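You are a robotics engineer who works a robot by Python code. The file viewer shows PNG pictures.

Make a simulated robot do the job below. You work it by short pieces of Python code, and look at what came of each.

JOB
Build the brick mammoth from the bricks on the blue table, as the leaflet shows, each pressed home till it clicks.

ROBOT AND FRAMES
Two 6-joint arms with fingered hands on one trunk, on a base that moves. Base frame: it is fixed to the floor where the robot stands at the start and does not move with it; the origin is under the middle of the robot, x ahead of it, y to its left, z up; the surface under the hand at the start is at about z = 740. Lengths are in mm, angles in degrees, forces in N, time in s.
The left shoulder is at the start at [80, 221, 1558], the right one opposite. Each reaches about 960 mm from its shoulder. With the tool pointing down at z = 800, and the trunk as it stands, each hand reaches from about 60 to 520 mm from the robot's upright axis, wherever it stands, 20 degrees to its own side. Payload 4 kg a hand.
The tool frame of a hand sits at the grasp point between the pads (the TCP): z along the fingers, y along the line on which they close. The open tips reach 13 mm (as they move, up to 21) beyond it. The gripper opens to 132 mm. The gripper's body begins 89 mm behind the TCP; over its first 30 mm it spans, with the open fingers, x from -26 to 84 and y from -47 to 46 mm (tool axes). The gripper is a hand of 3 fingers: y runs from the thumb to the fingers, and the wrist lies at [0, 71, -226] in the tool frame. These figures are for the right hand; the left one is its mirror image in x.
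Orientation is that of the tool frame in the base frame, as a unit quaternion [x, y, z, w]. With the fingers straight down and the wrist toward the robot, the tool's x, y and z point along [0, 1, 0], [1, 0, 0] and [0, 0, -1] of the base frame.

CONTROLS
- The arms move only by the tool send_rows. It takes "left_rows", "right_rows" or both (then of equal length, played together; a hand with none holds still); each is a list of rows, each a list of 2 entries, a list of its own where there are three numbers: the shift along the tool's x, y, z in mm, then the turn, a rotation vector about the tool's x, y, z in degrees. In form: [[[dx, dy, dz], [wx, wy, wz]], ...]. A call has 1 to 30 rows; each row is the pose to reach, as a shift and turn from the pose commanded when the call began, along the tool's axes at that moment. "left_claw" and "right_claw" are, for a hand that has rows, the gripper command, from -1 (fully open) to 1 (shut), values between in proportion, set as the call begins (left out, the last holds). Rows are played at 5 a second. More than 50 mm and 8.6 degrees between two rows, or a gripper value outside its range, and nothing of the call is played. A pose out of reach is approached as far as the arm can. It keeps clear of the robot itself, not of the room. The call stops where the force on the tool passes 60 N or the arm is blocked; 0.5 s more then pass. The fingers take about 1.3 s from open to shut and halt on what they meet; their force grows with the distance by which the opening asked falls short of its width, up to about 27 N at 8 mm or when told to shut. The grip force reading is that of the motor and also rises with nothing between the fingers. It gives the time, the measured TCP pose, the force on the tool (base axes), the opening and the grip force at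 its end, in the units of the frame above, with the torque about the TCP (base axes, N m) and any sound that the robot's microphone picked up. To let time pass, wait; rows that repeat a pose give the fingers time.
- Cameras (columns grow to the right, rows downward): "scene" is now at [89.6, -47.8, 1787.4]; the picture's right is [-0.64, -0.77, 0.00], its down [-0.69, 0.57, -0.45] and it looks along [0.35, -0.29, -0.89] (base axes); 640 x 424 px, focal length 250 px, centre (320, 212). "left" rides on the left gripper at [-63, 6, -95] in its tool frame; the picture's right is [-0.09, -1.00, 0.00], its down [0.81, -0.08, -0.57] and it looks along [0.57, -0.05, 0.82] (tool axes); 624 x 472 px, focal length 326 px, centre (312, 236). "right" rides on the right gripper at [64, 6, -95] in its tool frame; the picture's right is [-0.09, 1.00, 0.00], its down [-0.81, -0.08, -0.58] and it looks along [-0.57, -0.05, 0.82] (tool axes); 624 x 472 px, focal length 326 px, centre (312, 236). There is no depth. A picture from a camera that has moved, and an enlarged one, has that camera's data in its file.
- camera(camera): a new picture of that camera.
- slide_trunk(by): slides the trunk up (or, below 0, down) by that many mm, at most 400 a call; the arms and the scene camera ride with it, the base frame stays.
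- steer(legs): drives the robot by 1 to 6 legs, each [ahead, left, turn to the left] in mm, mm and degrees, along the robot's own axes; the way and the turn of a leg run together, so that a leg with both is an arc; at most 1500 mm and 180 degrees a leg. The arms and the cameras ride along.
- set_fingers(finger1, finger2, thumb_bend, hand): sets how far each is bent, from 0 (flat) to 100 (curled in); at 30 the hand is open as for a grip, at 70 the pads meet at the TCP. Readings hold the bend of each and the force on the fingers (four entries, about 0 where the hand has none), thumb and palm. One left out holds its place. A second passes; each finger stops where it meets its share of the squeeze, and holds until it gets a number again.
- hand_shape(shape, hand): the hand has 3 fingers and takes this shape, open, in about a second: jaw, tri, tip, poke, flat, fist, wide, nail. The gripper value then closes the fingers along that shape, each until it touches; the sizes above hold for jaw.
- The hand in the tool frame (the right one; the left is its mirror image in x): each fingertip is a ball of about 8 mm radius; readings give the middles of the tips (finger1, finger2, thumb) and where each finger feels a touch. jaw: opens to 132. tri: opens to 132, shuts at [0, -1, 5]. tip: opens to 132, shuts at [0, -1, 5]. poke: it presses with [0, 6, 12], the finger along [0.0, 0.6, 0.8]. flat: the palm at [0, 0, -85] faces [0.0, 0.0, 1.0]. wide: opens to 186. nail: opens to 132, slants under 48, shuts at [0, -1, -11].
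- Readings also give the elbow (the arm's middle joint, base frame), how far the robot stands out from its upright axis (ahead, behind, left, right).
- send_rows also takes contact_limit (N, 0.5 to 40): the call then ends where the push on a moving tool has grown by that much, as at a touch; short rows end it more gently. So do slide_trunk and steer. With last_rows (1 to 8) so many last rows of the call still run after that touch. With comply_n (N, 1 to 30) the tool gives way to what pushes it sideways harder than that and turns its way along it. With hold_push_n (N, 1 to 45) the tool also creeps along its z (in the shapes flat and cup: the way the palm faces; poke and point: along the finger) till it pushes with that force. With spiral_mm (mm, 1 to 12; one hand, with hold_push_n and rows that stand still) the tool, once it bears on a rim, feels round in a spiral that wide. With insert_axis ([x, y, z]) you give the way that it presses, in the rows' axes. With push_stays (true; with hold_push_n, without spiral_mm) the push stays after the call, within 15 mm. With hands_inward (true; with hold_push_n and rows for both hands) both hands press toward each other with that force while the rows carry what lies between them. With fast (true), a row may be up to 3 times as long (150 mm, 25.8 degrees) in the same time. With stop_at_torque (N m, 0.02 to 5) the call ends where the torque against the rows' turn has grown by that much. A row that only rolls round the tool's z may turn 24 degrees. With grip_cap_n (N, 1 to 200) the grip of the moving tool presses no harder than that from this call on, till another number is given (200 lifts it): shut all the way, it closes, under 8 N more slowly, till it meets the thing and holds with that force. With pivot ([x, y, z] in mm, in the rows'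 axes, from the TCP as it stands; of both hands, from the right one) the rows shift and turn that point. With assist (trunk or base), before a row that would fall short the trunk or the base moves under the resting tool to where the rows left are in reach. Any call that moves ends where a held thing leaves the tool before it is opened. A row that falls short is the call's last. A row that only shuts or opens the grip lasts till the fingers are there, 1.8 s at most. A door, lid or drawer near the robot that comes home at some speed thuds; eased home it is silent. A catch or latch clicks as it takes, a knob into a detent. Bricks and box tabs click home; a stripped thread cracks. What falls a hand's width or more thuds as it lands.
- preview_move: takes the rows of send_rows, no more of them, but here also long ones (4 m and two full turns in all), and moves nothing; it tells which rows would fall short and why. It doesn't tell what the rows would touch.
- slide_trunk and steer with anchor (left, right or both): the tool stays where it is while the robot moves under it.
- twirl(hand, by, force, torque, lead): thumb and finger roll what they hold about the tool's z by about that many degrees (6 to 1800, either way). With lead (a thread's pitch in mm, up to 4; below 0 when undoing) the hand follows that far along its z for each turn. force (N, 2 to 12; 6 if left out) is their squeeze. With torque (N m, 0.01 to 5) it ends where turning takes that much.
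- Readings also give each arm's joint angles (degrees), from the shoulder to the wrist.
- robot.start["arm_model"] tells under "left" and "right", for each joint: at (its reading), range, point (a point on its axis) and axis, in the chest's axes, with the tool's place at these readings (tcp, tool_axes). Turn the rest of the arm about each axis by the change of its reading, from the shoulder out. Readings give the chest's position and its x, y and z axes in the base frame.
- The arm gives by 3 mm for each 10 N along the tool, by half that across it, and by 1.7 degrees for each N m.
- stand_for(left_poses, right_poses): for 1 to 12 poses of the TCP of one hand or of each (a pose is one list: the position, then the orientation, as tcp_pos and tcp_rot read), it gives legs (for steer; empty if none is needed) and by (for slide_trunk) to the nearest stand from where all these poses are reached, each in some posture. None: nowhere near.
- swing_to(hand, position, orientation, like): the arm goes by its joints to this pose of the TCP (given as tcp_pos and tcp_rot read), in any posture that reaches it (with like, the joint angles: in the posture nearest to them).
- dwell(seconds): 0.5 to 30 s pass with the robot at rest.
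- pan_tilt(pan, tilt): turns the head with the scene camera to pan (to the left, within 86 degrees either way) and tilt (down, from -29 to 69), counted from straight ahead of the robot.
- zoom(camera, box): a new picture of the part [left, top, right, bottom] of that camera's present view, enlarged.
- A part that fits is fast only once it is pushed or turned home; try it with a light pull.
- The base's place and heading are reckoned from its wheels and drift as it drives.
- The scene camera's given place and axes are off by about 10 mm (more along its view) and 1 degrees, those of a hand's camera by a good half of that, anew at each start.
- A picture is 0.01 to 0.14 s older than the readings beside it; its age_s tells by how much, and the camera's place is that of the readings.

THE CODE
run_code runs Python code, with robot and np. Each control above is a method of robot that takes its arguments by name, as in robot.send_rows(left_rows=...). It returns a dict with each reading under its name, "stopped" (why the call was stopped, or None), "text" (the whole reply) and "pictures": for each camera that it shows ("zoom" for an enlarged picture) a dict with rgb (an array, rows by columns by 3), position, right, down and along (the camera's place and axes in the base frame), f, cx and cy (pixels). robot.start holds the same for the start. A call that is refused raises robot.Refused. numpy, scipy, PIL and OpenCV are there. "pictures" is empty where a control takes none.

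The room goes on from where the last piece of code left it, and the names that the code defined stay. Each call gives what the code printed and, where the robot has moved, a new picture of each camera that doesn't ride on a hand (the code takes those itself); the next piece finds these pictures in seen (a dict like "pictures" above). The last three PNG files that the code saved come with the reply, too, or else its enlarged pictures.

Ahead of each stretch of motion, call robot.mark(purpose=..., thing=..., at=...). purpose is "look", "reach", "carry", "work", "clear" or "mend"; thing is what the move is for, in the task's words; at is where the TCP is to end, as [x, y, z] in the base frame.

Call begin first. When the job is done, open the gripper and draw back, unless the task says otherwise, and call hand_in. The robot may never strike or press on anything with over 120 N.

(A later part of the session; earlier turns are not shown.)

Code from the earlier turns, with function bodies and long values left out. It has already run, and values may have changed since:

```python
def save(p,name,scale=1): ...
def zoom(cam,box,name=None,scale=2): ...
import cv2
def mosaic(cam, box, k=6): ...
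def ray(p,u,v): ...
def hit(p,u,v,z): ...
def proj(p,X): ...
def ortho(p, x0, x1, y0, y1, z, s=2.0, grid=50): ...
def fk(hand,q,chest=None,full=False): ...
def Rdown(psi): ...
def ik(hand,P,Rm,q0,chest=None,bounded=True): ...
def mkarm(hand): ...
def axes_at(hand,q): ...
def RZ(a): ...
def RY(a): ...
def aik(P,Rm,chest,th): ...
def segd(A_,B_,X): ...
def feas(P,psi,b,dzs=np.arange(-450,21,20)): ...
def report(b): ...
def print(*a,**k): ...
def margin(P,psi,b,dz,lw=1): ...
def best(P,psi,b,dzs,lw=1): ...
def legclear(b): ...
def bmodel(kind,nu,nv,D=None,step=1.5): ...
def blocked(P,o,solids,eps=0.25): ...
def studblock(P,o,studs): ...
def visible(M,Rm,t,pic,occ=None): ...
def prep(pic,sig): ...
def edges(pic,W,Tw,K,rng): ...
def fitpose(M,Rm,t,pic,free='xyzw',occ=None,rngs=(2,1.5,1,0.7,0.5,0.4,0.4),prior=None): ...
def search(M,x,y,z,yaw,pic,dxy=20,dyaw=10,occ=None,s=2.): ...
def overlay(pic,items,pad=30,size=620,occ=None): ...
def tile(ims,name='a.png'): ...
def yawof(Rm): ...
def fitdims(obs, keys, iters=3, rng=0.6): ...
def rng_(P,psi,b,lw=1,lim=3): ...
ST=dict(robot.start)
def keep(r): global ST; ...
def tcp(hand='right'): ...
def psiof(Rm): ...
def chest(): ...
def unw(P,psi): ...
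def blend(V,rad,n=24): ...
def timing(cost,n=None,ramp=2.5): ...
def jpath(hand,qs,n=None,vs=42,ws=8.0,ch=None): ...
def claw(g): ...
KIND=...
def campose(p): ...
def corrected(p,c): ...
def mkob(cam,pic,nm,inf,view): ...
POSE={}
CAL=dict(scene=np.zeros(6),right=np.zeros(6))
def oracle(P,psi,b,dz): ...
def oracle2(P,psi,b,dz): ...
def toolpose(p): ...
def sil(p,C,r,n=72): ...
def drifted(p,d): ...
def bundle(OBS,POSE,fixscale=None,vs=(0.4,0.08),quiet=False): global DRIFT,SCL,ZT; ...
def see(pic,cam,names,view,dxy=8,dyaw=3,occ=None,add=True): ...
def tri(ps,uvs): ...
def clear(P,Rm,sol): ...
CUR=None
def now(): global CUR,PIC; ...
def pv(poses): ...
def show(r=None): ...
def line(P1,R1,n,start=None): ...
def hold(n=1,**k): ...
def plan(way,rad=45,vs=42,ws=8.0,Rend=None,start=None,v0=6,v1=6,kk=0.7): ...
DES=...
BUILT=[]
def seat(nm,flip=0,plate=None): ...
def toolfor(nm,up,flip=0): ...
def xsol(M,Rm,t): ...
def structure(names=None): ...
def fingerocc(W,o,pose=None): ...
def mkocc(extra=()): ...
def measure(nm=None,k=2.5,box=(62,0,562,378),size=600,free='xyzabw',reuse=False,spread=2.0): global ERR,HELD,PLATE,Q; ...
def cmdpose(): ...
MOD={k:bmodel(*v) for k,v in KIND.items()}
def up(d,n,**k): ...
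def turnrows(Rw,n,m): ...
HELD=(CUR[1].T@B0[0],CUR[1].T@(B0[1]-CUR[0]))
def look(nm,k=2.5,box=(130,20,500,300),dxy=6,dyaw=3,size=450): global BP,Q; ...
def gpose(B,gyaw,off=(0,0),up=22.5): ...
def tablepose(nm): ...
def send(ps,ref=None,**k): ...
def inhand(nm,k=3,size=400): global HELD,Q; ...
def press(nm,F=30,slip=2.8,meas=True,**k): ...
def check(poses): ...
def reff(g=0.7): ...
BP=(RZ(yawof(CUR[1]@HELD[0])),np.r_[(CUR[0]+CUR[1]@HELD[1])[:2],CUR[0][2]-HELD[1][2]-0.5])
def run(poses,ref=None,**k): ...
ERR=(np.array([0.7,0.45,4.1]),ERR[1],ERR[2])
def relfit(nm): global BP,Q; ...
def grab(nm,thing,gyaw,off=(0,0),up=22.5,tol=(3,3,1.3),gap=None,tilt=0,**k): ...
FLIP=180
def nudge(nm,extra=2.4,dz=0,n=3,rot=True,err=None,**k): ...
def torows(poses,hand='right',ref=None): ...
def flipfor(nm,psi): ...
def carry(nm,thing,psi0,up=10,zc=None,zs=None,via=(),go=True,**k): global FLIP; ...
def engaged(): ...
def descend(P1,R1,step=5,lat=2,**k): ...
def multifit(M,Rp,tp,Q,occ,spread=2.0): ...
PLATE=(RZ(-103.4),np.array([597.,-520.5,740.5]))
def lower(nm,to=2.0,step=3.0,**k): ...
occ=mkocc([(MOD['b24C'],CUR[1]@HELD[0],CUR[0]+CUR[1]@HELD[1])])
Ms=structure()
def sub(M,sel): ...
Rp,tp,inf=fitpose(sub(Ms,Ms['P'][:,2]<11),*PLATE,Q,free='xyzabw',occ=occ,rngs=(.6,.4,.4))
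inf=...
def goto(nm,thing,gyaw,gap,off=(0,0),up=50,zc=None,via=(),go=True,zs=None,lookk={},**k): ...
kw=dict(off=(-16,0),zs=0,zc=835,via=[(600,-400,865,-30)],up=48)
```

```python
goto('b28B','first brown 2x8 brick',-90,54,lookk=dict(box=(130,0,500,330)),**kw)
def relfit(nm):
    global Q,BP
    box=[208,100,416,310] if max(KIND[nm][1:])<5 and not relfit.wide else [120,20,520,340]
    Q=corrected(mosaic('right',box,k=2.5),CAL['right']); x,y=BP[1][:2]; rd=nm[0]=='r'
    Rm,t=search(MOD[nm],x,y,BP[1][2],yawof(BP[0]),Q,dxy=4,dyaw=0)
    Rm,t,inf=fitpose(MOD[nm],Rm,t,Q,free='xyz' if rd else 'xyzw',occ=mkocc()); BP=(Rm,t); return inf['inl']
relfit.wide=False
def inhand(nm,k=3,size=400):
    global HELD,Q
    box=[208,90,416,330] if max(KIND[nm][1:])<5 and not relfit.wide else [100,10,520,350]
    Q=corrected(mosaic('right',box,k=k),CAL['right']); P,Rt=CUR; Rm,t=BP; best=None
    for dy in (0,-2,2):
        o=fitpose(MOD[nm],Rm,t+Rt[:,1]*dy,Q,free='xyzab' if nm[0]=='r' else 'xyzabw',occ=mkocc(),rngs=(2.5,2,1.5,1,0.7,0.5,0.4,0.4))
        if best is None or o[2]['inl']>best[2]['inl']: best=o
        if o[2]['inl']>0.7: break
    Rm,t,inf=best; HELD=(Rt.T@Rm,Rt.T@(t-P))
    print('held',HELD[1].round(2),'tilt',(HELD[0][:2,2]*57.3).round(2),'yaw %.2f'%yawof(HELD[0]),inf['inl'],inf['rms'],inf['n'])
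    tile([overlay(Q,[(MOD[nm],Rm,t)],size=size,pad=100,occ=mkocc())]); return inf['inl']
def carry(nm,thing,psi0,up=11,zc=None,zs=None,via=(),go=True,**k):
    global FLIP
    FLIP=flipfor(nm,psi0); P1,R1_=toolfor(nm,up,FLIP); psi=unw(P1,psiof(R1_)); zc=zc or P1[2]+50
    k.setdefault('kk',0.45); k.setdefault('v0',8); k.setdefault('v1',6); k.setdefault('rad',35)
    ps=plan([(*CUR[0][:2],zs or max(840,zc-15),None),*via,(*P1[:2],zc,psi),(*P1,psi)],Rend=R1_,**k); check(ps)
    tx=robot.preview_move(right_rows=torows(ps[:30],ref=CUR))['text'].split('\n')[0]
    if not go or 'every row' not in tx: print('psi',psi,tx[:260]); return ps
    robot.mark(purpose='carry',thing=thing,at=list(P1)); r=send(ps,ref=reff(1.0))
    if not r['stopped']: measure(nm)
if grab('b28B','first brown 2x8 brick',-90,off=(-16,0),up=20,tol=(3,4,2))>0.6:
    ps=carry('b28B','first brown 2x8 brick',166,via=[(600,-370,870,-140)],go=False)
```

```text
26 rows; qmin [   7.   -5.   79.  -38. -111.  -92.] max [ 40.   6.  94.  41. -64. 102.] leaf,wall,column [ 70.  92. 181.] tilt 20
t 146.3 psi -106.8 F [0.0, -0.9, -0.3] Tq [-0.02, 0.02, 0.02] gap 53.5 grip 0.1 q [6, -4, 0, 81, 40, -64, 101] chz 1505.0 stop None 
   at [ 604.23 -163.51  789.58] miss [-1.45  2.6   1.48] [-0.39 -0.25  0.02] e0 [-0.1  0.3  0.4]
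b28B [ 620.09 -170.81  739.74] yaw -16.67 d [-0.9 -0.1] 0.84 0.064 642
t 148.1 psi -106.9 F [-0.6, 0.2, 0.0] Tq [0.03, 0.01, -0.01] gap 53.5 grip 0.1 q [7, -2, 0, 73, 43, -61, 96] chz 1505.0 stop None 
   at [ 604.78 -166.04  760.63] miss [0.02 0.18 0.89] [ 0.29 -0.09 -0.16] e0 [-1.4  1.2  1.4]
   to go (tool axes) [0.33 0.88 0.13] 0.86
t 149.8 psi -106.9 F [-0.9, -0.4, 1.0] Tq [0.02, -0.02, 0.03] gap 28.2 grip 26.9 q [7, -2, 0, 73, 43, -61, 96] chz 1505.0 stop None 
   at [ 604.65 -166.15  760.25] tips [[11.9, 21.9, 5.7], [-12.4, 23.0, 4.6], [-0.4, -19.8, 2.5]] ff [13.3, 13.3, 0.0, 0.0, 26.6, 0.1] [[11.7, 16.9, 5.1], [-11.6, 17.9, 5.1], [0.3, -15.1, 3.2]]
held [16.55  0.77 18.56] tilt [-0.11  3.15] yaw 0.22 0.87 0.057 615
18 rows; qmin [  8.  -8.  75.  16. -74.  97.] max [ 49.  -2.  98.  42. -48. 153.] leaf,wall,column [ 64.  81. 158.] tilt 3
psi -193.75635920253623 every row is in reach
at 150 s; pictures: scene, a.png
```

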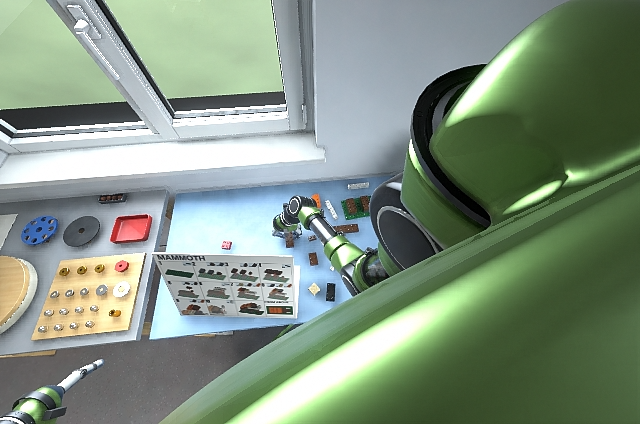

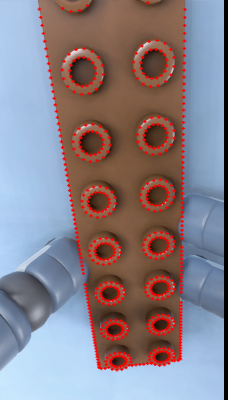

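```python
carry('b28B','first brown 2x8 brick',166,via=[(600,-370,870,-140)])
```

```text
18 rows; qmin [  8.  -8.  75.  16. -74.  97.] max [ 49.  -2.  98.  42. -48. 153.] leaf,wall,column [ 64.  81. 158.] tilt 3
t 153.9 psi 166.1 F [0.2, -0.3, 0.2] Tq [0.03, -0.02, 0.02] gap 28.1 grip 26.8 q [49, -4, 0, 86, 16, -49, 152] chz 1505.2 stop None 
   at [ 589.65 -489.51  815.79] miss [-1.2  -1.45  1.07] [ 0.09  0.26 -0.19] e0 [-1.8  1.   0.5]
held [16.72  0.43 18.56] tilt [-0.06  2.26] yaw 0.27 0.84 0.063 637
plate [ 596.05 -522.48  740.25] d [-0.72  0.43 -0.06] yaw -104.07 tilt [ 0.16 -0.05] 0.74 0.087 713
>>> brick vs seat (u,v,up) [ 2.21  0.08 12.11] lean [0.17 1.09] yaw -0.16
at 154 s; pictures: scene, a.png
```

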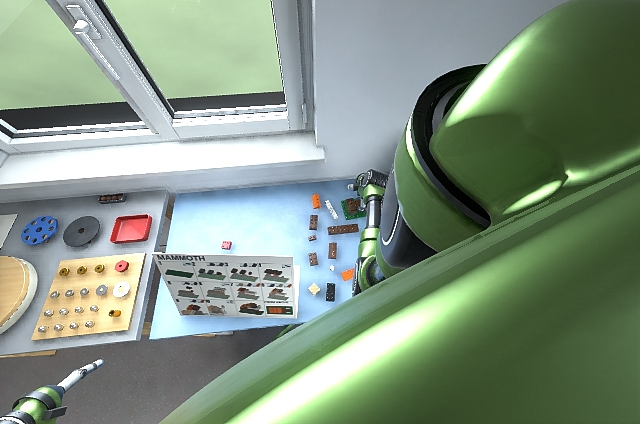

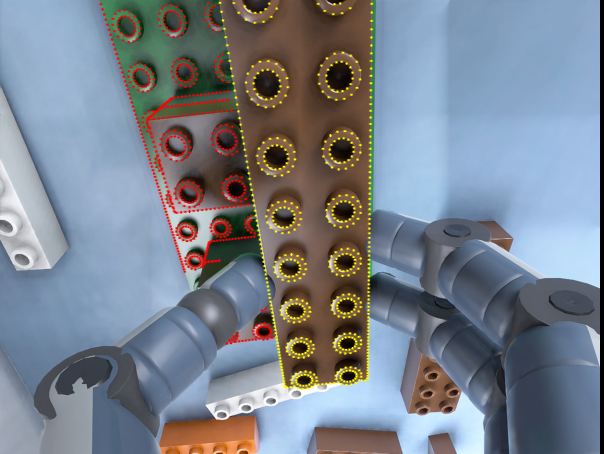

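```python
lower('b28B')
```

```text
t 155.2 psi 166.4 F [0.3, 0.3, 2.5] Tq [0.06, -0.01, -0.07] gap 28.2 grip 27.4 q [49, -4, 0, 84, 18, -46, 151] chz 1505.2 stop None 
   at [ 590.25 -487.55  806.46] miss [ 0.54 -0.36  0.81] [-0.18 -0.12  0.1 ] e0 [-0.2 -1.4  1.2]
held [16.7   0.48 18.41] tilt [-0.01  2.15] yaw 0.45 0.84 0.068 632
plate [ 596.62 -522.83  739.64] d [ 0.57 -0.35 -0.61] yaw -104.13 tilt [ 0.15 -0.05] 0.76 0.083 740
>>> brick vs seat (u,v,up) [ 0.07 -0.01  3.62] lean [-0.09 -0.05] yaw -0.02
at 155 s; pictures: scene, a.png
```

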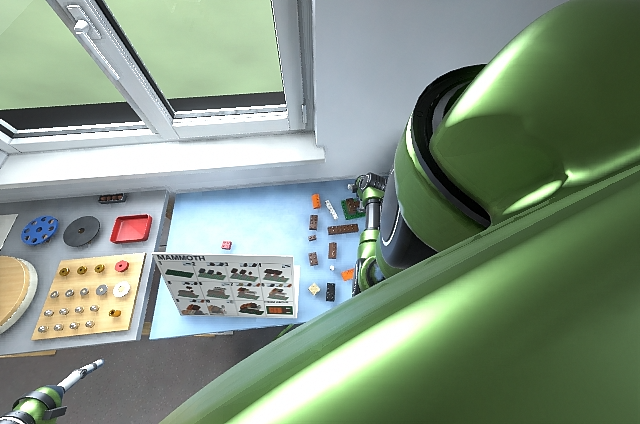

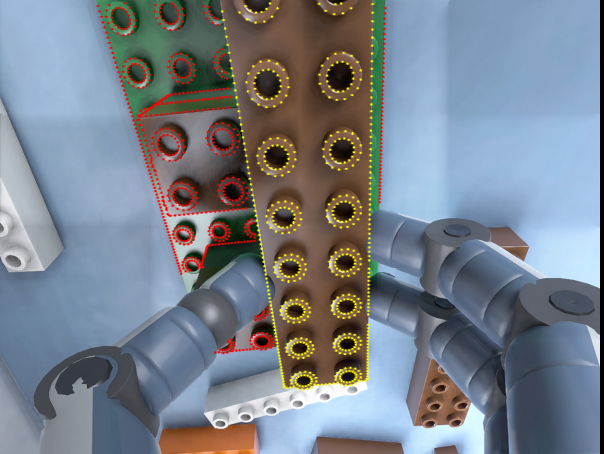

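```python
robot.mark(purpose='work',thing='press the first brown 2x8 brick home',at=list(toolfor('b28B',0,FLIP)[0]))
print(press('b28B',F=32))
```

```text
t 157.1 psi 166.4 F [-0.2, -1.4, 6.9] Tq [0.02, 0.09, -0.02] gap 30.2 grip 26.7 q [49, -4, 0, 84, 18, -45, 151] chz 1504.9 stop None ['heard: click']
held [16.72  1.4  17.43] tilt [0.08 2.25] yaw 0.46 0.85 0.066 633
plate [ 597.62 -522.22  740.  ] d [1.   0.61 0.36] yaw -104.07 tilt [ 0.11 -0.02] 0.78 0.083 747
>>> brick vs seat (u,v,up) [ 0.07 -0.02  0.1 ] lean [-0.09 -0.09] yaw -0.03
True
at 157 s; pictures: scene, a.png
```

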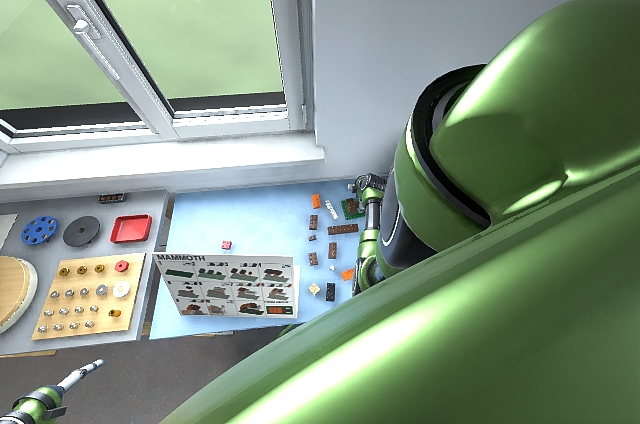

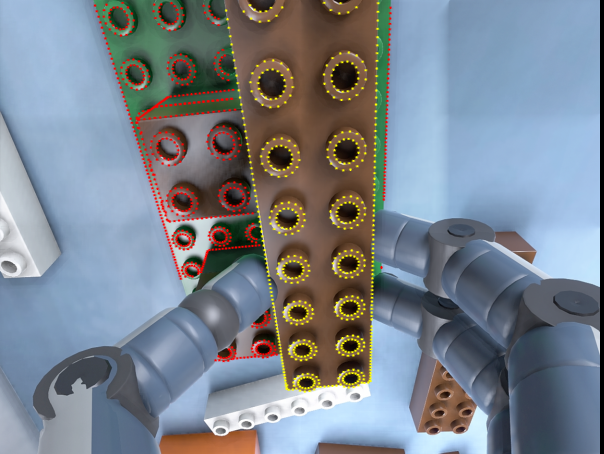

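```python
BUILT.append('b28B'); POSE['b28A'][:2]+=[-0.5,0.5]
r=goto('b28A','second brown 2x8 brick',180,132,up=50,zc=865,lookk=dict(box=(60,20,560,300)))
if r is None:
    r=keep(robot.hand_shape(shape='wide',hand='right')); now(); show(); print(r['right_fingertips'],r['right_bend']); look('b28A',box=(60,20,560,300),size=600)
```

```text
17 rows; qmin [ 47.  -9.  83.  16. -95.  71.] max [ 50.  -3.  99.  40. -46. 154.] leaf,wall,column [158. 109. 156.] tilt 2
t 161.0 psi -108.9 F [-0.5, 0.0, 0.4] Tq [-0.02, 0.02, 0.02] gap 131.9 grip 0.1 q [47, -7, 0, 84, 39, -89, 71] chz 1505.2 stop None 
   at [ 536.64 -382.57  790.3 ] miss [-0.51  2.76  0.2 ] [-0.16 -0.12  0.01] e0 [1.  0.3 1.8]
b28A [ 537.2  -384.15  740.26] yaw 71.00 d [0.  1.2] 0.76 0.077 833
t 161.9 psi -108.9 F [0.2, -0.3, -0.4] Tq [0.01, -0.01, -0.02] gap 186.2 grip 0.0 q [47, -7, 0, 84, 39, -89, 71] chz 1505.2 stop None 
[[12.9, 102.3, -12.0], [-11.9, 102.5, -12.7], [0.4, -102.7, -13.3]] [2.0, 2.0, 2.0]
b28A [ 537.21 -384.11  740.38] yaw 70.99 d [0.1 1.2] 0.78 0.072 833
at 162 s; pictures: scene, a.png
```

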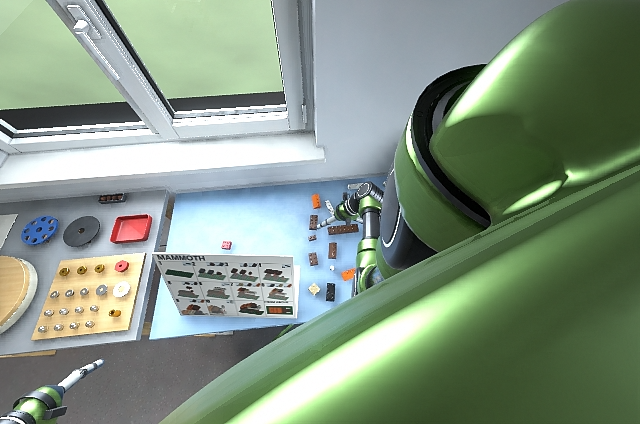

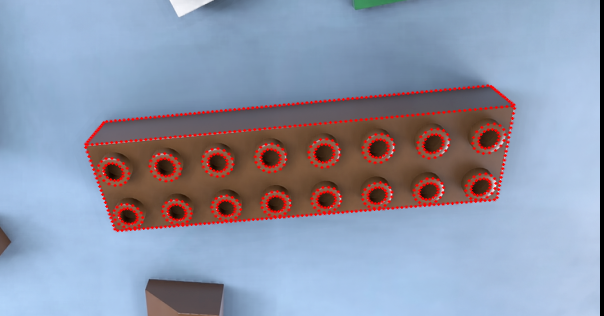

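```python
P1,R1_=gpose(BP,180,up=32); robot.mark(purpose='reach',thing='second brown 2x8 brick',at=list(P1-[0,0,10]))
r=descend(P1,R1_,contact_limit=6,right_claw=1-2*143/186); print(r['right_fingertips'],r['right_bend'])
relfit.wide=True; print(relfit('b28A'),CUR[1].T@(BP[1]-CUR[0])); tile([Q['rgb'][::2,::2]])
```

```text
t 163.4 psi -108.9 F [0.6, 0.0, 0.5] Tq [0.01, -0.02, 0.04] gap 128.2 grip 0.0 q [48, -6, 0, 80, 39, -87, 69] chz 1505.2 stop None 
   at [ 536.11 -384.65  773.48] miss [-1.1  -0.54  1.1 ] [0.36 0.31 0.17] e0 [ 0.3  1.9 -0.5]
[[11.7, 76.1, 2.8], [-12.1, 76.4, 3.4], [0.2, -77.4, 1.6]] [28.0, 28.0, 31.0]
0.8 [ 0.38  0.49 32.54]
at 164 s; pictures: scene, a.png
```

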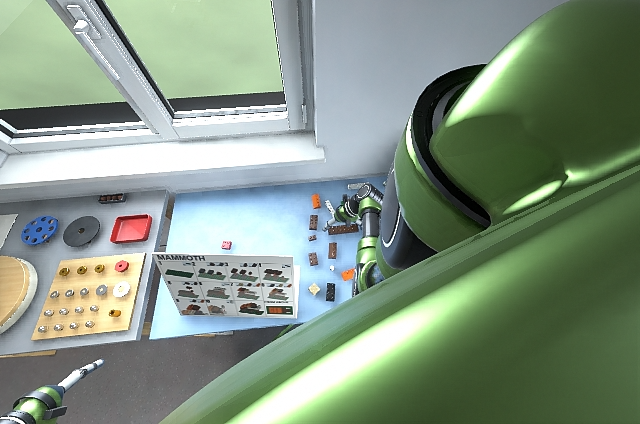

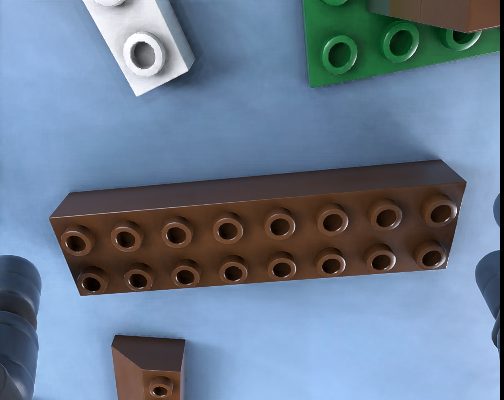

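```python
if grab('b28A','second brown 2x8 brick',180,up=21,tol=(1.8,3,1.5))>0.6:
    ps=carry('b28A','second brown 2x8 brick',-104,up=30,go=False)
```

```text
t 164.8 psi -108.8 F [0.0, -0.1, -0.1] Tq [0.0, 0.0, -0.02] gap 141.5 grip 0.0 q [48, -5, 0, 77, 39, -85, 68] chz 1505.2 stop None 
   at [ 537.47 -387.32  762.65] miss [ 1.34 -2.28  0.71] [ 0.09 -0.18  0.19] e0 [-0.3 -0.1  0.7]
   to go (tool axes) [-0.86 -0.66  1.07] 0.77
t 166.2 psi -108.8 F [0.9, 0.2, 0.4] Tq [0.01, -0.02, 0.0] gap 124.9 grip 27.1 q [48, -5, 0, 77, 39, -85, 68] chz 1505.2 stop None 
   at [ 537.59 -387.22  762.81] tips [[12.1, 68.9, 6.1], [-12.1, 68.7, 6.1], [0.8, -69.4, 4.6]] ff [13.1, 13.5, 0.0, 0.1, 26.6, 0.0] [[11.7, 64.0, 4.1], [-12.1, 64.6, 3.8], [0.2, -64.1, 4.2]]
held [-1.15  0.58 22.07] tilt [ 0.18 -0.41] yaw -89.92 0.77 0.047 774
11 rows; qmin [  48.   -8.   64.   36. -106.   63.] max [ 55.  16.  95.  39. -87.  77.] leaf,wall,column [156.  58. 161.] tilt 0
psi -103.98617000713027 every row is in reach
at 166 s; pictures: scene, a.png
```

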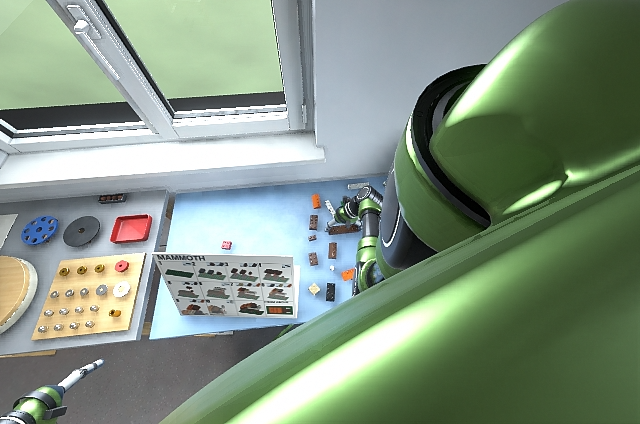

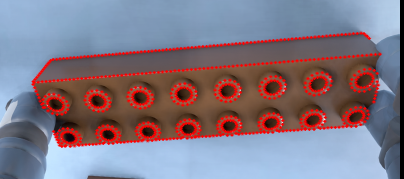

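```python
OFF=np.zeros(3)
def toolfor(nm,up,flip=0,off=None):
    Rb,tb=seat(nm,flip); Rh,th_=HELD; Rt=Rb@Rh.T; o=OFF if off is None else np.r_[off,0]; return tb+Rb[:,2]*up+PLATE[0]@o-Rt@th_,Rt
def measure(nm=None,k=2.5,box=None,size=600,free='xyzabw',reuse=False,spread=2.0):
    global HELD,PLATE,Q,ERR
    box=box or ((20,0,604,378) if relfit.wide else (62,0,562,378))
    if not reuse: Q=corrected(mosaic('right',list(box),k=k),CAL['right'])
    P,Rt=CUR; ex=[]; its=[]
    if nm:
        Rm,t=Rt@HELD[0],P+Rt@HELD[1]
        Rm,t,inf=fitpose(MOD[nm],Rm,t,Q,free='xyzab' if nm[0]=='r' else 'xyzabw',occ=mkocc(),rngs=(2.5,2,1.5,1,0.7,0.5,0.4,0.4)); HELD=(Rt.T@Rm,Rt.T@(t-P)); ex=[(MOD[nm],Rm,t)]
        print('held',HELD[1].round(2),'tilt',(HELD[0][:2,2]*57.3).round(2),'yaw %.2f'%yawof(HELD[0]),inf['inl'],inf['rms'],inf['n'])
    M=structure(); occ=mkocc(ex)
    Rp,tp,inf=multifit(M,*PLATE,Q,occ,spread)
    Rp,tp,inf=fitpose(M,Rp,tp,Q,free=free,occ=occ,rngs=(.7,.5,.4,.4))
    print('plate',tp.round(2),'d',(tp-PLATE[1]).round(2),'yaw %.2f'%yawof(Rp),'tilt',(Rp[:2,2]*57.3).round(2),inf['inl'],inf['rms'],inf['n']); PLATE=(Rp,tp); measure.inf=inf
    if nm:
        Rs,ts=seat(nm); Rr=Rp.T@Rm; yw=(yawof(Rr)-DES[nm][3]+45)%90-45; ERR=(Rp.T@(t-ts),Rr[:2,2]*57.3,yw)
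        print('>>> brick vs seat (u,v,up)',ERR[0].round(2),'lean',ERR[1].round(2),'yaw %.2f'%yw)
    im=Q['rgb'].copy(); s=size/im.shape[1]; im=cv2.resize(im,None,fx=s,fy=s,interpolation=cv2.INTER_AREA); im=(255*(im/255.)**0.8).astype(np.uint8)
    for (m,r_,t_),oc,col in [((M,Rp,tp),occ,(255,0,0))]+[(e_,mkocc(),(255,255,0)) for e_ in ex]:
        v=visible(m,r_,t_,Q,oc)
        for p_ in proj(Q,m['P'][v]@r_.T+t_)*s-.5: cv2.circle(im,(int(p_[0]*16),int(p_[1]*16)),9,col,-1,cv2.LINE_AA,4)
    tile([im])
OFF=np.array([0,2.5,0]); carry('b28A','second brown 2x8 brick',-104,up=29,zs=862,zc=868)
```

```text
11 rows; qmin [  48.   -8.   64.   36. -103.   63.] max [ 55.  16.  93.  39. -86.  76.] leaf,wall,column [155.  55. 162.] tilt 0
t 168.9 psi -104.4 F [0.4, -0.2, 0.2] Tq [0.02, 0.0, -0.02] gap 124.5 grip 27.2 q [55, 15, 0, 66, 36, -99, 64] chz 1505.2 stop None 
   at [ 618.93 -511.56  835.69] miss [-1.86 -0.47 -0.15] [-0.45  0.09 -0.24] e0 [ 0.8 -1.6  1.3]
held [-1.16  0.94 22.03] tilt [ 0.3  -0.41] yaw -89.88 0.71 0.072 774
plate [ 594.41 -521.85  739.99] d [-3.2   0.37 -0.01] yaw -104.00 tilt [-0.02  0.03] 0.65 0.085 1727
>>> brick vs seat (u,v,up) [ 1.08  4.2  28.86] lean [-0.44  0.24] yaw -0.34
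at 169 s; pictures: scene, a.png
```

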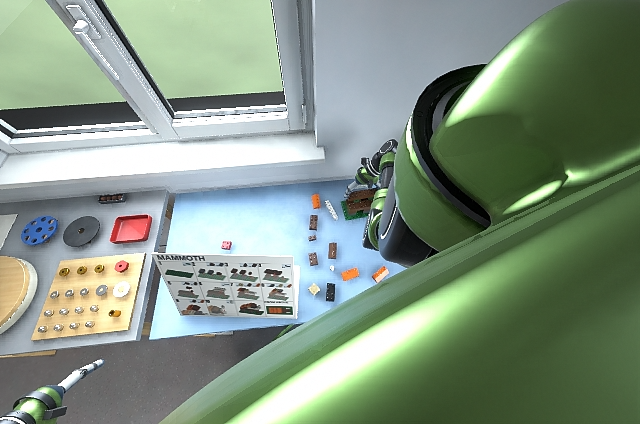

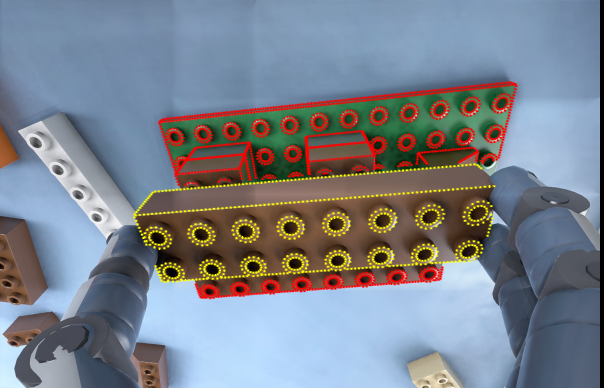

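```python
def lower2(nm,off,to=2.0,mid=11,endoff=(0,0),**k):
    u0=ERR[0][2]; ps=[]
    for z in np.linspace(u0,mid,max(2,int(np.ceil((u0-mid)/5))+1))[1:]: ps.append(toolfor(nm,z,FLIP,off))
    ps.append(toolfor(nm,8.5,FLIP,endoff)); ps.append(toolfor(nm,7,FLIP,endoff))
    if to<7: ps+=[toolfor(nm,z,FLIP,endoff) for z in np.linspace(7,to,3)[1:]]
    r=run(ps,**k); measure(nm); return r
OFF=np.zeros(3); lower2('b28A',(0,2.2),contact_limit=10)
```

```text
t 170.8 psi -104.1 F [0.3, -0.3, 2.0] Tq [0.01, 0.03, -0.03] gap 123.9 grip 27.3 q [55, 16, 0, 61, 36, -96, 61] chz 1505.2 stop None 
   at [ 614.9  -509.15  809.92] miss [-0.08  0.5   1.08] [-0.02  0.24 -0.37] e0 [-1.2 -0.8 -0.1]
held [-1.25  0.82 21.94] tilt [ 0.5 -0.4] yaw -89.85 0.69 0.067 775
plate [ 594.19 -521.13  739.58] d [-0.22  0.71 -0.41] yaw -104.46 tilt [-0.1   0.13] 0.7 0.086 1847
>>> brick vs seat (u,v,up) [ 0.   -0.04  3.59] lean [0.   0.52] yaw 0.06
at 171 s; pictures: scene, a.png
```

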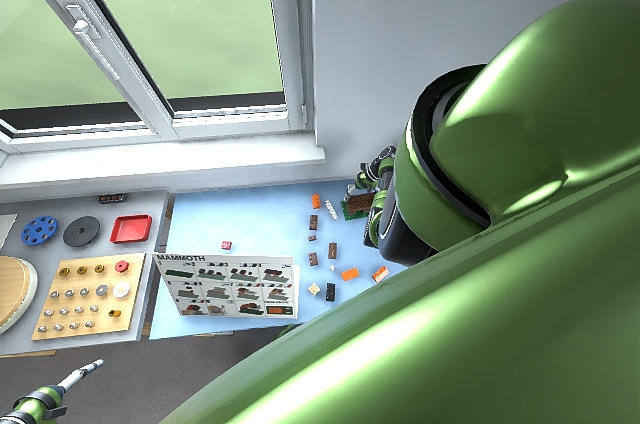

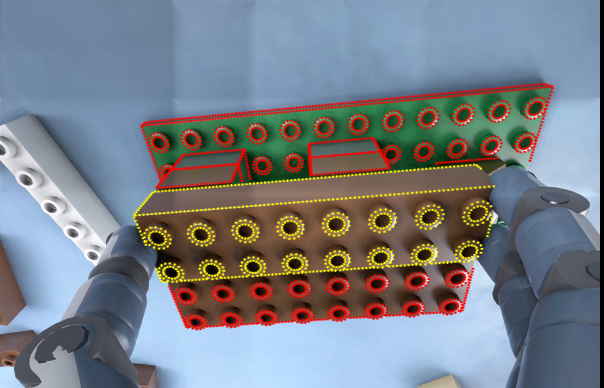

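```python
def press(nm,F=30,slip=2.8,meas=True,lean=(0,0),**k):
    """lean: degrees by which the tool's top leans toward +u, +v at full force"""
    ax=CUR[1].T@-PLATE[0][:,2]; f0=max(0,ST['right_ft_force'][2]); d=max(0,ERR[0][2])+slip*F/30+(F-f0)*0.4
    rv=CUR[1].T@(PLATE[0]@np.array([-lean[1],lean[0],0]))
    zs=list(np.linspace(0,d,5)[1:])+[d,d]+[d-F*0.24,d-F*0.47]; fr=[.25,.5,.75,1,1,1,.5,0]
    r=keep(robot.send_rows(right_rows=[[(ax*z).round(3).tolist(),(rv*f).round(3).tolist()] for z,f in zip(zs,fr)],**k)); now(); show()
    if meas: measure(nm)
    return 'click' in r['text']
robot.mark(purpose='work',thing='press the second brown 2x8 brick home',at=list(toolfor('b28A',0,FLIP)[0]))
print(press('b28A',F=32,lean=(-1.2,0)))
```

```text
t 172.9 psi -104.4 F [-1.4, 0.4, 3.2] Tq [-0.12, 0.01, -0.04] gap 122.2 grip 27.1 q [55, 16, 0, 60, 36, -95, 60] chz 1505.6 stop None ['heard: click']
held [-1.35  0.96 21.32] tilt [ 0.7 -0.5] yaw -89.87 0.69 0.065 774
plate [ 595.44 -521.61  740.96] d [ 1.25 -0.48  1.38] yaw -104.51 tilt [-0.14  0.04] 0.71 0.085 1772
>>> brick vs seat (u,v,up) [-0.01 -0.04 -0.02] lean [0.01 0.36] yaw 0.07
True
at 173 s; pictures: scene, a.png
```

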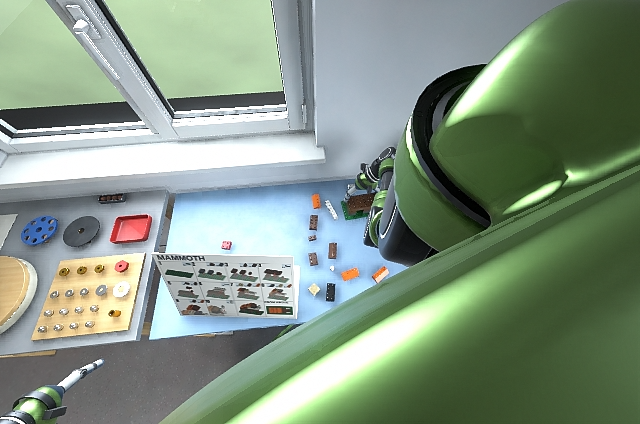

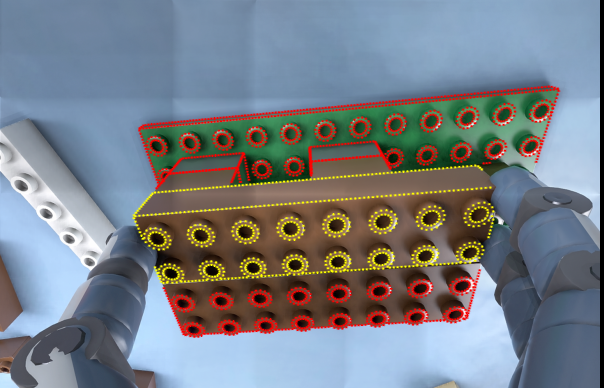

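```python
BUILT.append('b28A'); POSE['b12B'][:2]+=[-1.5,0.5]; relfit.wide=False
GO=(1.55,-9.3)
def claw(g,full=None): return float(np.clip(1-2*g/(full or (186 if ST['right_shape']=='wide' else 132)),-1,1))
r=goto('b12B','second brown 1x2 brick',195,160,off=GO,up=48,zs=868,zc=850)
if r is None:
    r=keep(robot.set_fingers(finger1=4,finger2=55,thumb_bend=55,hand='right')); now(); show(); print(r['right_fingertips'],r['right_bend'],r['right_shape']); look('b12B',size=500)
```

```text
13 rows; qmin [  22.   -7.   60.   36. -104.   61.] max [ 55.  16.  93.  39. -88.  75.] leaf,wall,column [103.  61. 169.] tilt 1
t 176.0 psi -83.7 F [-0.2, 0.1, -0.5] Tq [0.0, 0.05, -0.02] gap 160.6 grip 0.0 q [22, -5, 0, 83, 39, -89, 71] chz 1506.0 stop None 
   at [ 565.17 -251.19  789.71] miss [-0.56  0.44  1.61] [0.34 0.1  0.13] e0 [ 0.9 -0.1  1.7]
b12B [ 556.98 -252.17  738.92] yaw 81.14 d [ 0.7 -0.4] 0.68 0.082 194
t 177.4 psi -83.7 F [0.4, -0.2, 0.5] Tq [-0.01, -0.01, 0.01] gap 120.1 grip 0.1 q [22, -5, 0, 83, 39, -89, 71] chz 1506.0 stop None 
[[11.5, 100.4, -10.8], [-11.9, 35.3, 7.3], [0.0, -33.5, 4.7]] [5.0, 53.0, 55.0] fingers
b12B [ 556.99 -252.21  738.86] yaw 81.14 d [ 0.7 -0.5] 0.71 0.087 194
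at 177 s; pictures: scene, a.png
```

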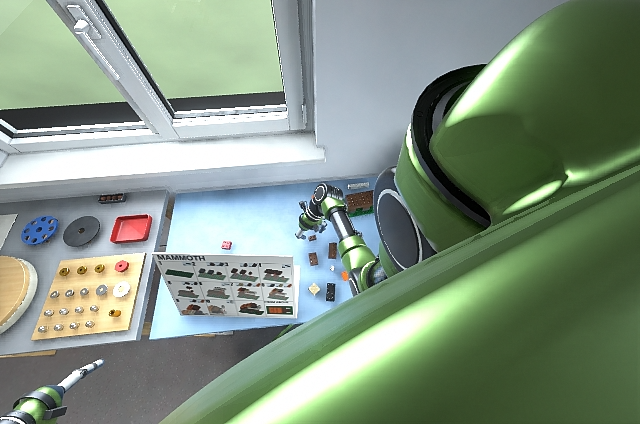

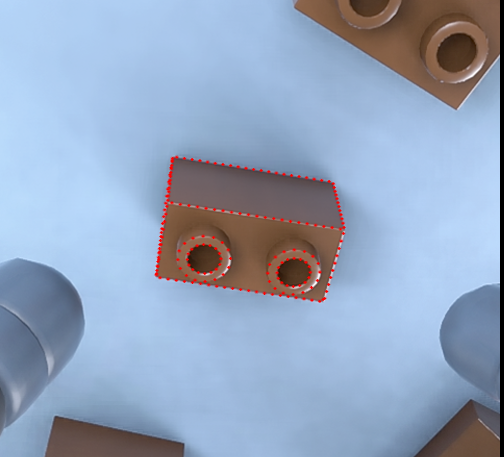

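```python
def grab(nm,thing,gyaw,off=(0,0),up=22.5,tol=(3,3,1.3),gap=None,fingers=None,**k):
    P1,R1_=gpose(BP,gyaw,off,up); robot.mark(purpose='reach',thing=thing,at=list(P1))
    r=descend(P1,R1_,contact_limit=6,**({} if gap is None else dict(right_claw=claw(gap))))
    if r['stopped']: return 0
    for i in range(2):
        inl=relfit(nm); P1,R1_=gpose(BP,gyaw,off,up); d=CUR[1].T@(P1-CUR[0]); print('   to go (tool axes)',d.round(2),inl,ST['right_fingertips'])
        if inl<0.45: return 0
        if (np.abs(d)<tol).all(): break
        run(line(P1,R1_,1),ref=reff(0.4))
    if fingers:
        r=keep(robot.set_fingers(hand='right',**fingers)); now(); show(); print(r['right_fingertips'],r['right_bend'],r['right_finger forces'],r.get('right_touch'))
    else: hold(right_claw=1,**k)
    inl=inhand(nm); print('   tips in brick',[(HELD[0].T@(np.array(tp)-HELD[1])).round(1).tolist() for tp in ST['right_fingertips']]); return inl
grab('b12B','second brown 1x2 brick',195,off=GO,up=20.5,tol=(1.2,3,1.5),fingers=dict(finger2=66,thumb_bend=63.5))
```

```text
t 179.4 psi -83.7 F [0.6, 0.2, 1.1] Tq [0.01, 0.04, 0.01] gap 120.1 grip 0.1 q [22, -3, 0, 75, 39, -85, 68] chz 1506.0 stop None 
   at [ 564.58 -252.65  759.44] miss [-1.83 -0.54  0.08] [-0.12  0.03  0.1 ] e0 [-0.4  0.3  0.4]
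   to go (tool axes) [ 0.66 -1.23 -0.86] 0.63 [[11.5, 100.4, -10.8], [-12.6, 33.1, 5.0], [0.0, -33.5, 4.7]]
t 180.6 psi -83.7 F [-0.8, -0.5, 2.7] Tq [-0.06, 0.02, -0.01] gap 108.9 grip 10.5 q [22, -3, 0, 75, 39, -85, 68] chz 1506.0 stop None 
[[11.5, 100.4, -10.8], [-12.2, 19.0, 7.4], [-0.1, -23.5, 3.9]] [5.0, 63.0, 63.0] [0.0, 11.1, 0.1, 0.1, 10.7, 0.0] [None, [-10.2, 13.8, 6.9], [-2.2, -17.3, 5.1]]
held [-8.8  -1.88 19.8 ] tilt [0.18 0.4 ] yaw -72.73 0.67 0.085 172
   tips in brick [[-91.5, -49.6, 31.4], [-20.9, -2.9, 12.5], [23.3, -1.8, 15.8]]
at 181 s; pictures: scene, a.png
```

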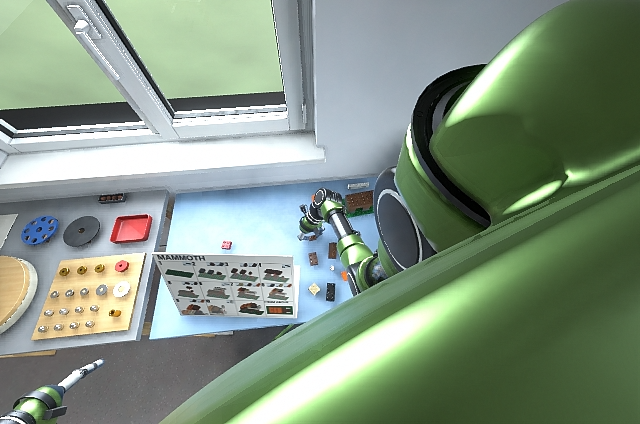

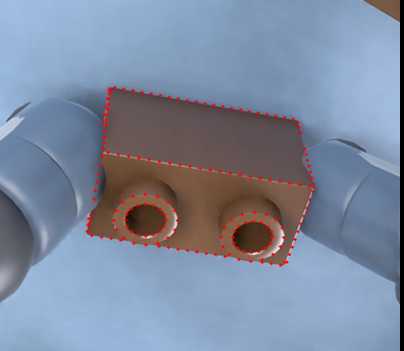

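```python
OFF=np.array([5.,0,0]); carry('b12B','second brown 1x2 brick',181,up=29,zs=855,zc=870)
print([(HELD[0].T@(np.array(tp)-HELD[1])).round(1).tolist() for tp in ST['right_fingertips']],ST['right_finger forces'])
```

```text
18 rows; qmin [ 22.  -8.  77.  35. -96.  69.] max [ 64.   6.  96.  40. -61. 118.] leaf,wall,column [ 99.  91. 160.] tilt 0
t 184.7 psi -176.9 F [-0.5, 0.6, 0.0] Tq [0.01, 0.0, 0.03] gap 108.6 grip 12.0 q [65, 6, 0, 78, 35, -62, 116] chz 1506.0 stop None 
   at [ 578.01 -588.67  836.95] miss [-0.6   0.74  2.35] [0.3  0.14 0.24] e0 [-0.8 -0.6  1.6]
held [-8.55 -2.02 20.11] tilt [-0.5   1.44] yaw -72.52 0.63 0.089 167
plate [ 605.63 -522.51  741.78] d [10.19 -0.9   0.82] yaw -103.55 tilt [ 0.15 -0.02] 0.71 0.095 2074
>>> brick vs seat (u,v,up) [  6.06 -12.18  30.21] lean [-0.08 -1.29] yaw -0.93
[[-90.1, -50.3, 34.1], [-20.8, -2.8, 13.3], [21.9, -2.3, 14.2]] [0.0, 11.5, 0.0, 0.0, 11.7, 0.1]
at 185 s; pictures: scene, a.png
```

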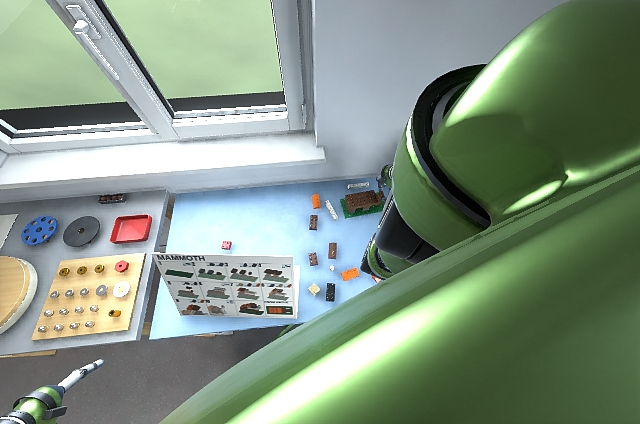

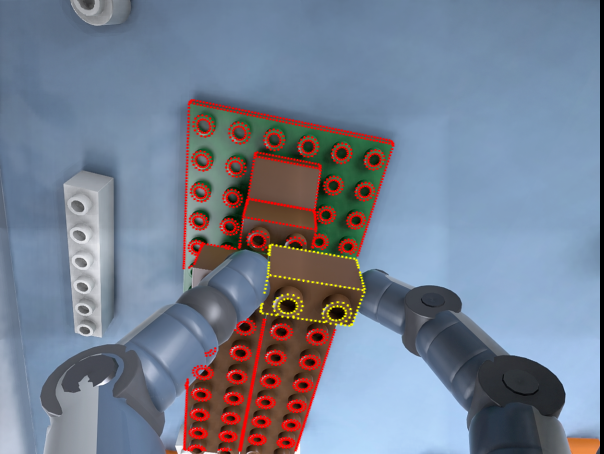

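```python
OFF=np.zeros(3)
ps=[toolfor('b12B',29,FLIP,(3,-6)),toolfor('b12B',28,FLIP,(3,0)),toolfor('b12B',27,FLIP,(3,0))]+[toolfor('b12B',z,FLIP,(3,0)) for z in (22,17,12,8.5)]
run(ps,contact_limit=5); measure('b12B',k=3)
```

```text
t 186.9 psi -176.0 F [-0.6, 0.2, -0.8] Tq [-0.01, -0.04, 0.02] gap 108.6 grip 11.6 q [63, 8, 0, 72, 35, -59, 115] chz 1506.0 stop None 
   at [ 591.13 -589.67  814.01] miss [ 0.03 -0.98 -1.17] [-0.31 -0.08  0.03] e0 [-0.7  0.2  1. ]
held [-8.68 -1.81 20.1 ] tilt [-0.17  0.92] yaw -72.81 0.6 0.079 167
plate [ 606.17 -523.92  739.76] d [ 0.54 -1.41 -2.02] yaw -103.51 tilt [ 0.19 -0.06] 0.76 0.084 1930
>>> brick vs seat (u,v,up) [ 2.71 -0.86  9.35] lean [-0.16  0.41] yaw 0.28
at 187 s; pictures: scene, a.png
```

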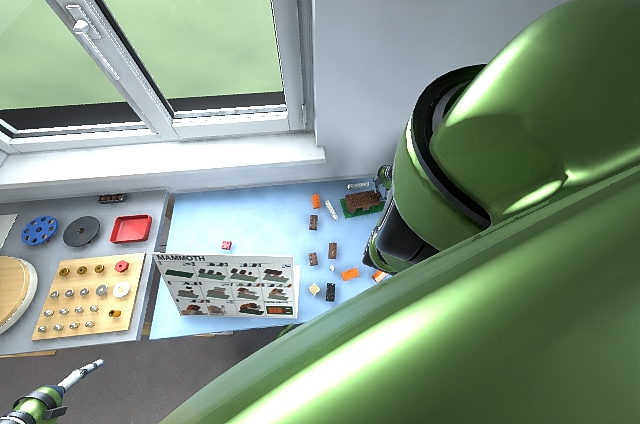

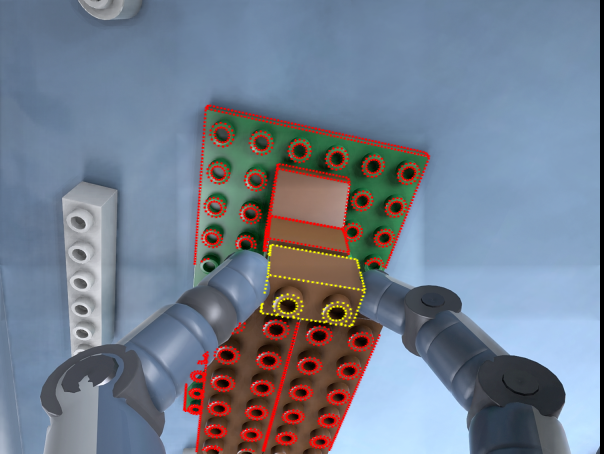

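```python
lower('b12B',to=2.2)
```

```text
t 187.9 psi -176.4 F [-0.4, 0.3, 1.9] Tq [0.03, 0.01, 0.03] gap 108.6 grip 12.1 q [63, 8, 0, 70, 36, -58, 114] chz 1506.0 stop None 
   at [ 591.51 -586.6   809.16] miss [-0.86  0.65  2.32] [ 0.16 -0.   -0.13] e0 [-0.5 -0.4  0.4]
held [-9.14 -1.66 20.04] tilt [1.29 1.02] yaw -73.10 0.65 0.085 167
plate [ 605.64 -522.59  740.84] d [-0.53  1.33  1.08] yaw -103.53 tilt [ 0.11 -0.13] 0.72 0.087 1875
>>> brick vs seat (u,v,up) [ 0.2  -0.39  3.62] lean [1.5  0.42] yaw 0.18
at 188 s; pictures: scene, a.png
```

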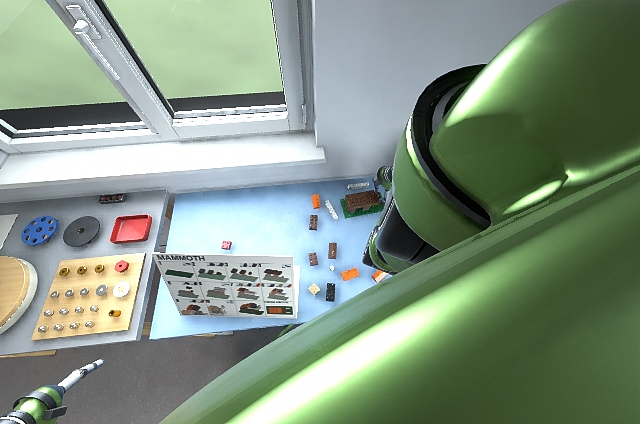

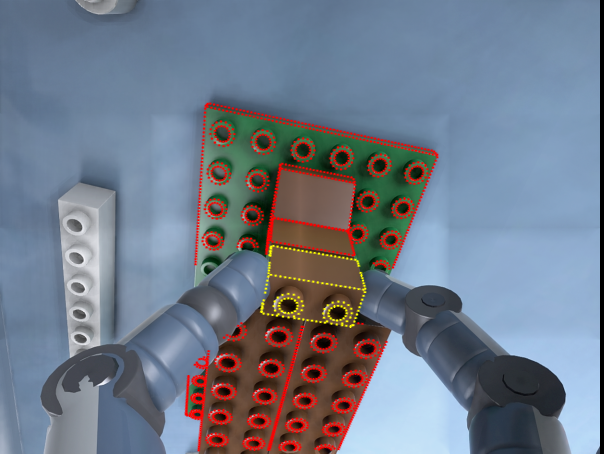

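```python
robot.mark(purpose='work',thing='press the second brown 1x2 brick home',at=list(toolfor('b12B',0,FLIP)[0]))
print(press('b12B',F=13,slip=4))
```

```text
t 189.9 psi -176.4 F [-0.2, 0.5, -2.0] Tq [-0.03, -0.03, 0.0] gap 109.3 grip 9.5 q [63, 9, 0, 69, 36, -57, 114] chz 1505.9 stop None ['heard: click']
held [-8.71 -2.08 17.12] tilt [-0.29  0.55] yaw -73.18 0.61 0.09 173
plate [ 607.42 -525.63  741.7 ] d [ 1.78 -3.04  0.86] yaw -103.36 tilt [0.23 0.26] 0.73 0.09 1747
>>> brick vs seat (u,v,up) [-0.19 -0.33 -0.2 ] lean [0.13 0.37] yaw 0.11
True
at 190 s; pictures: scene, a.png
```

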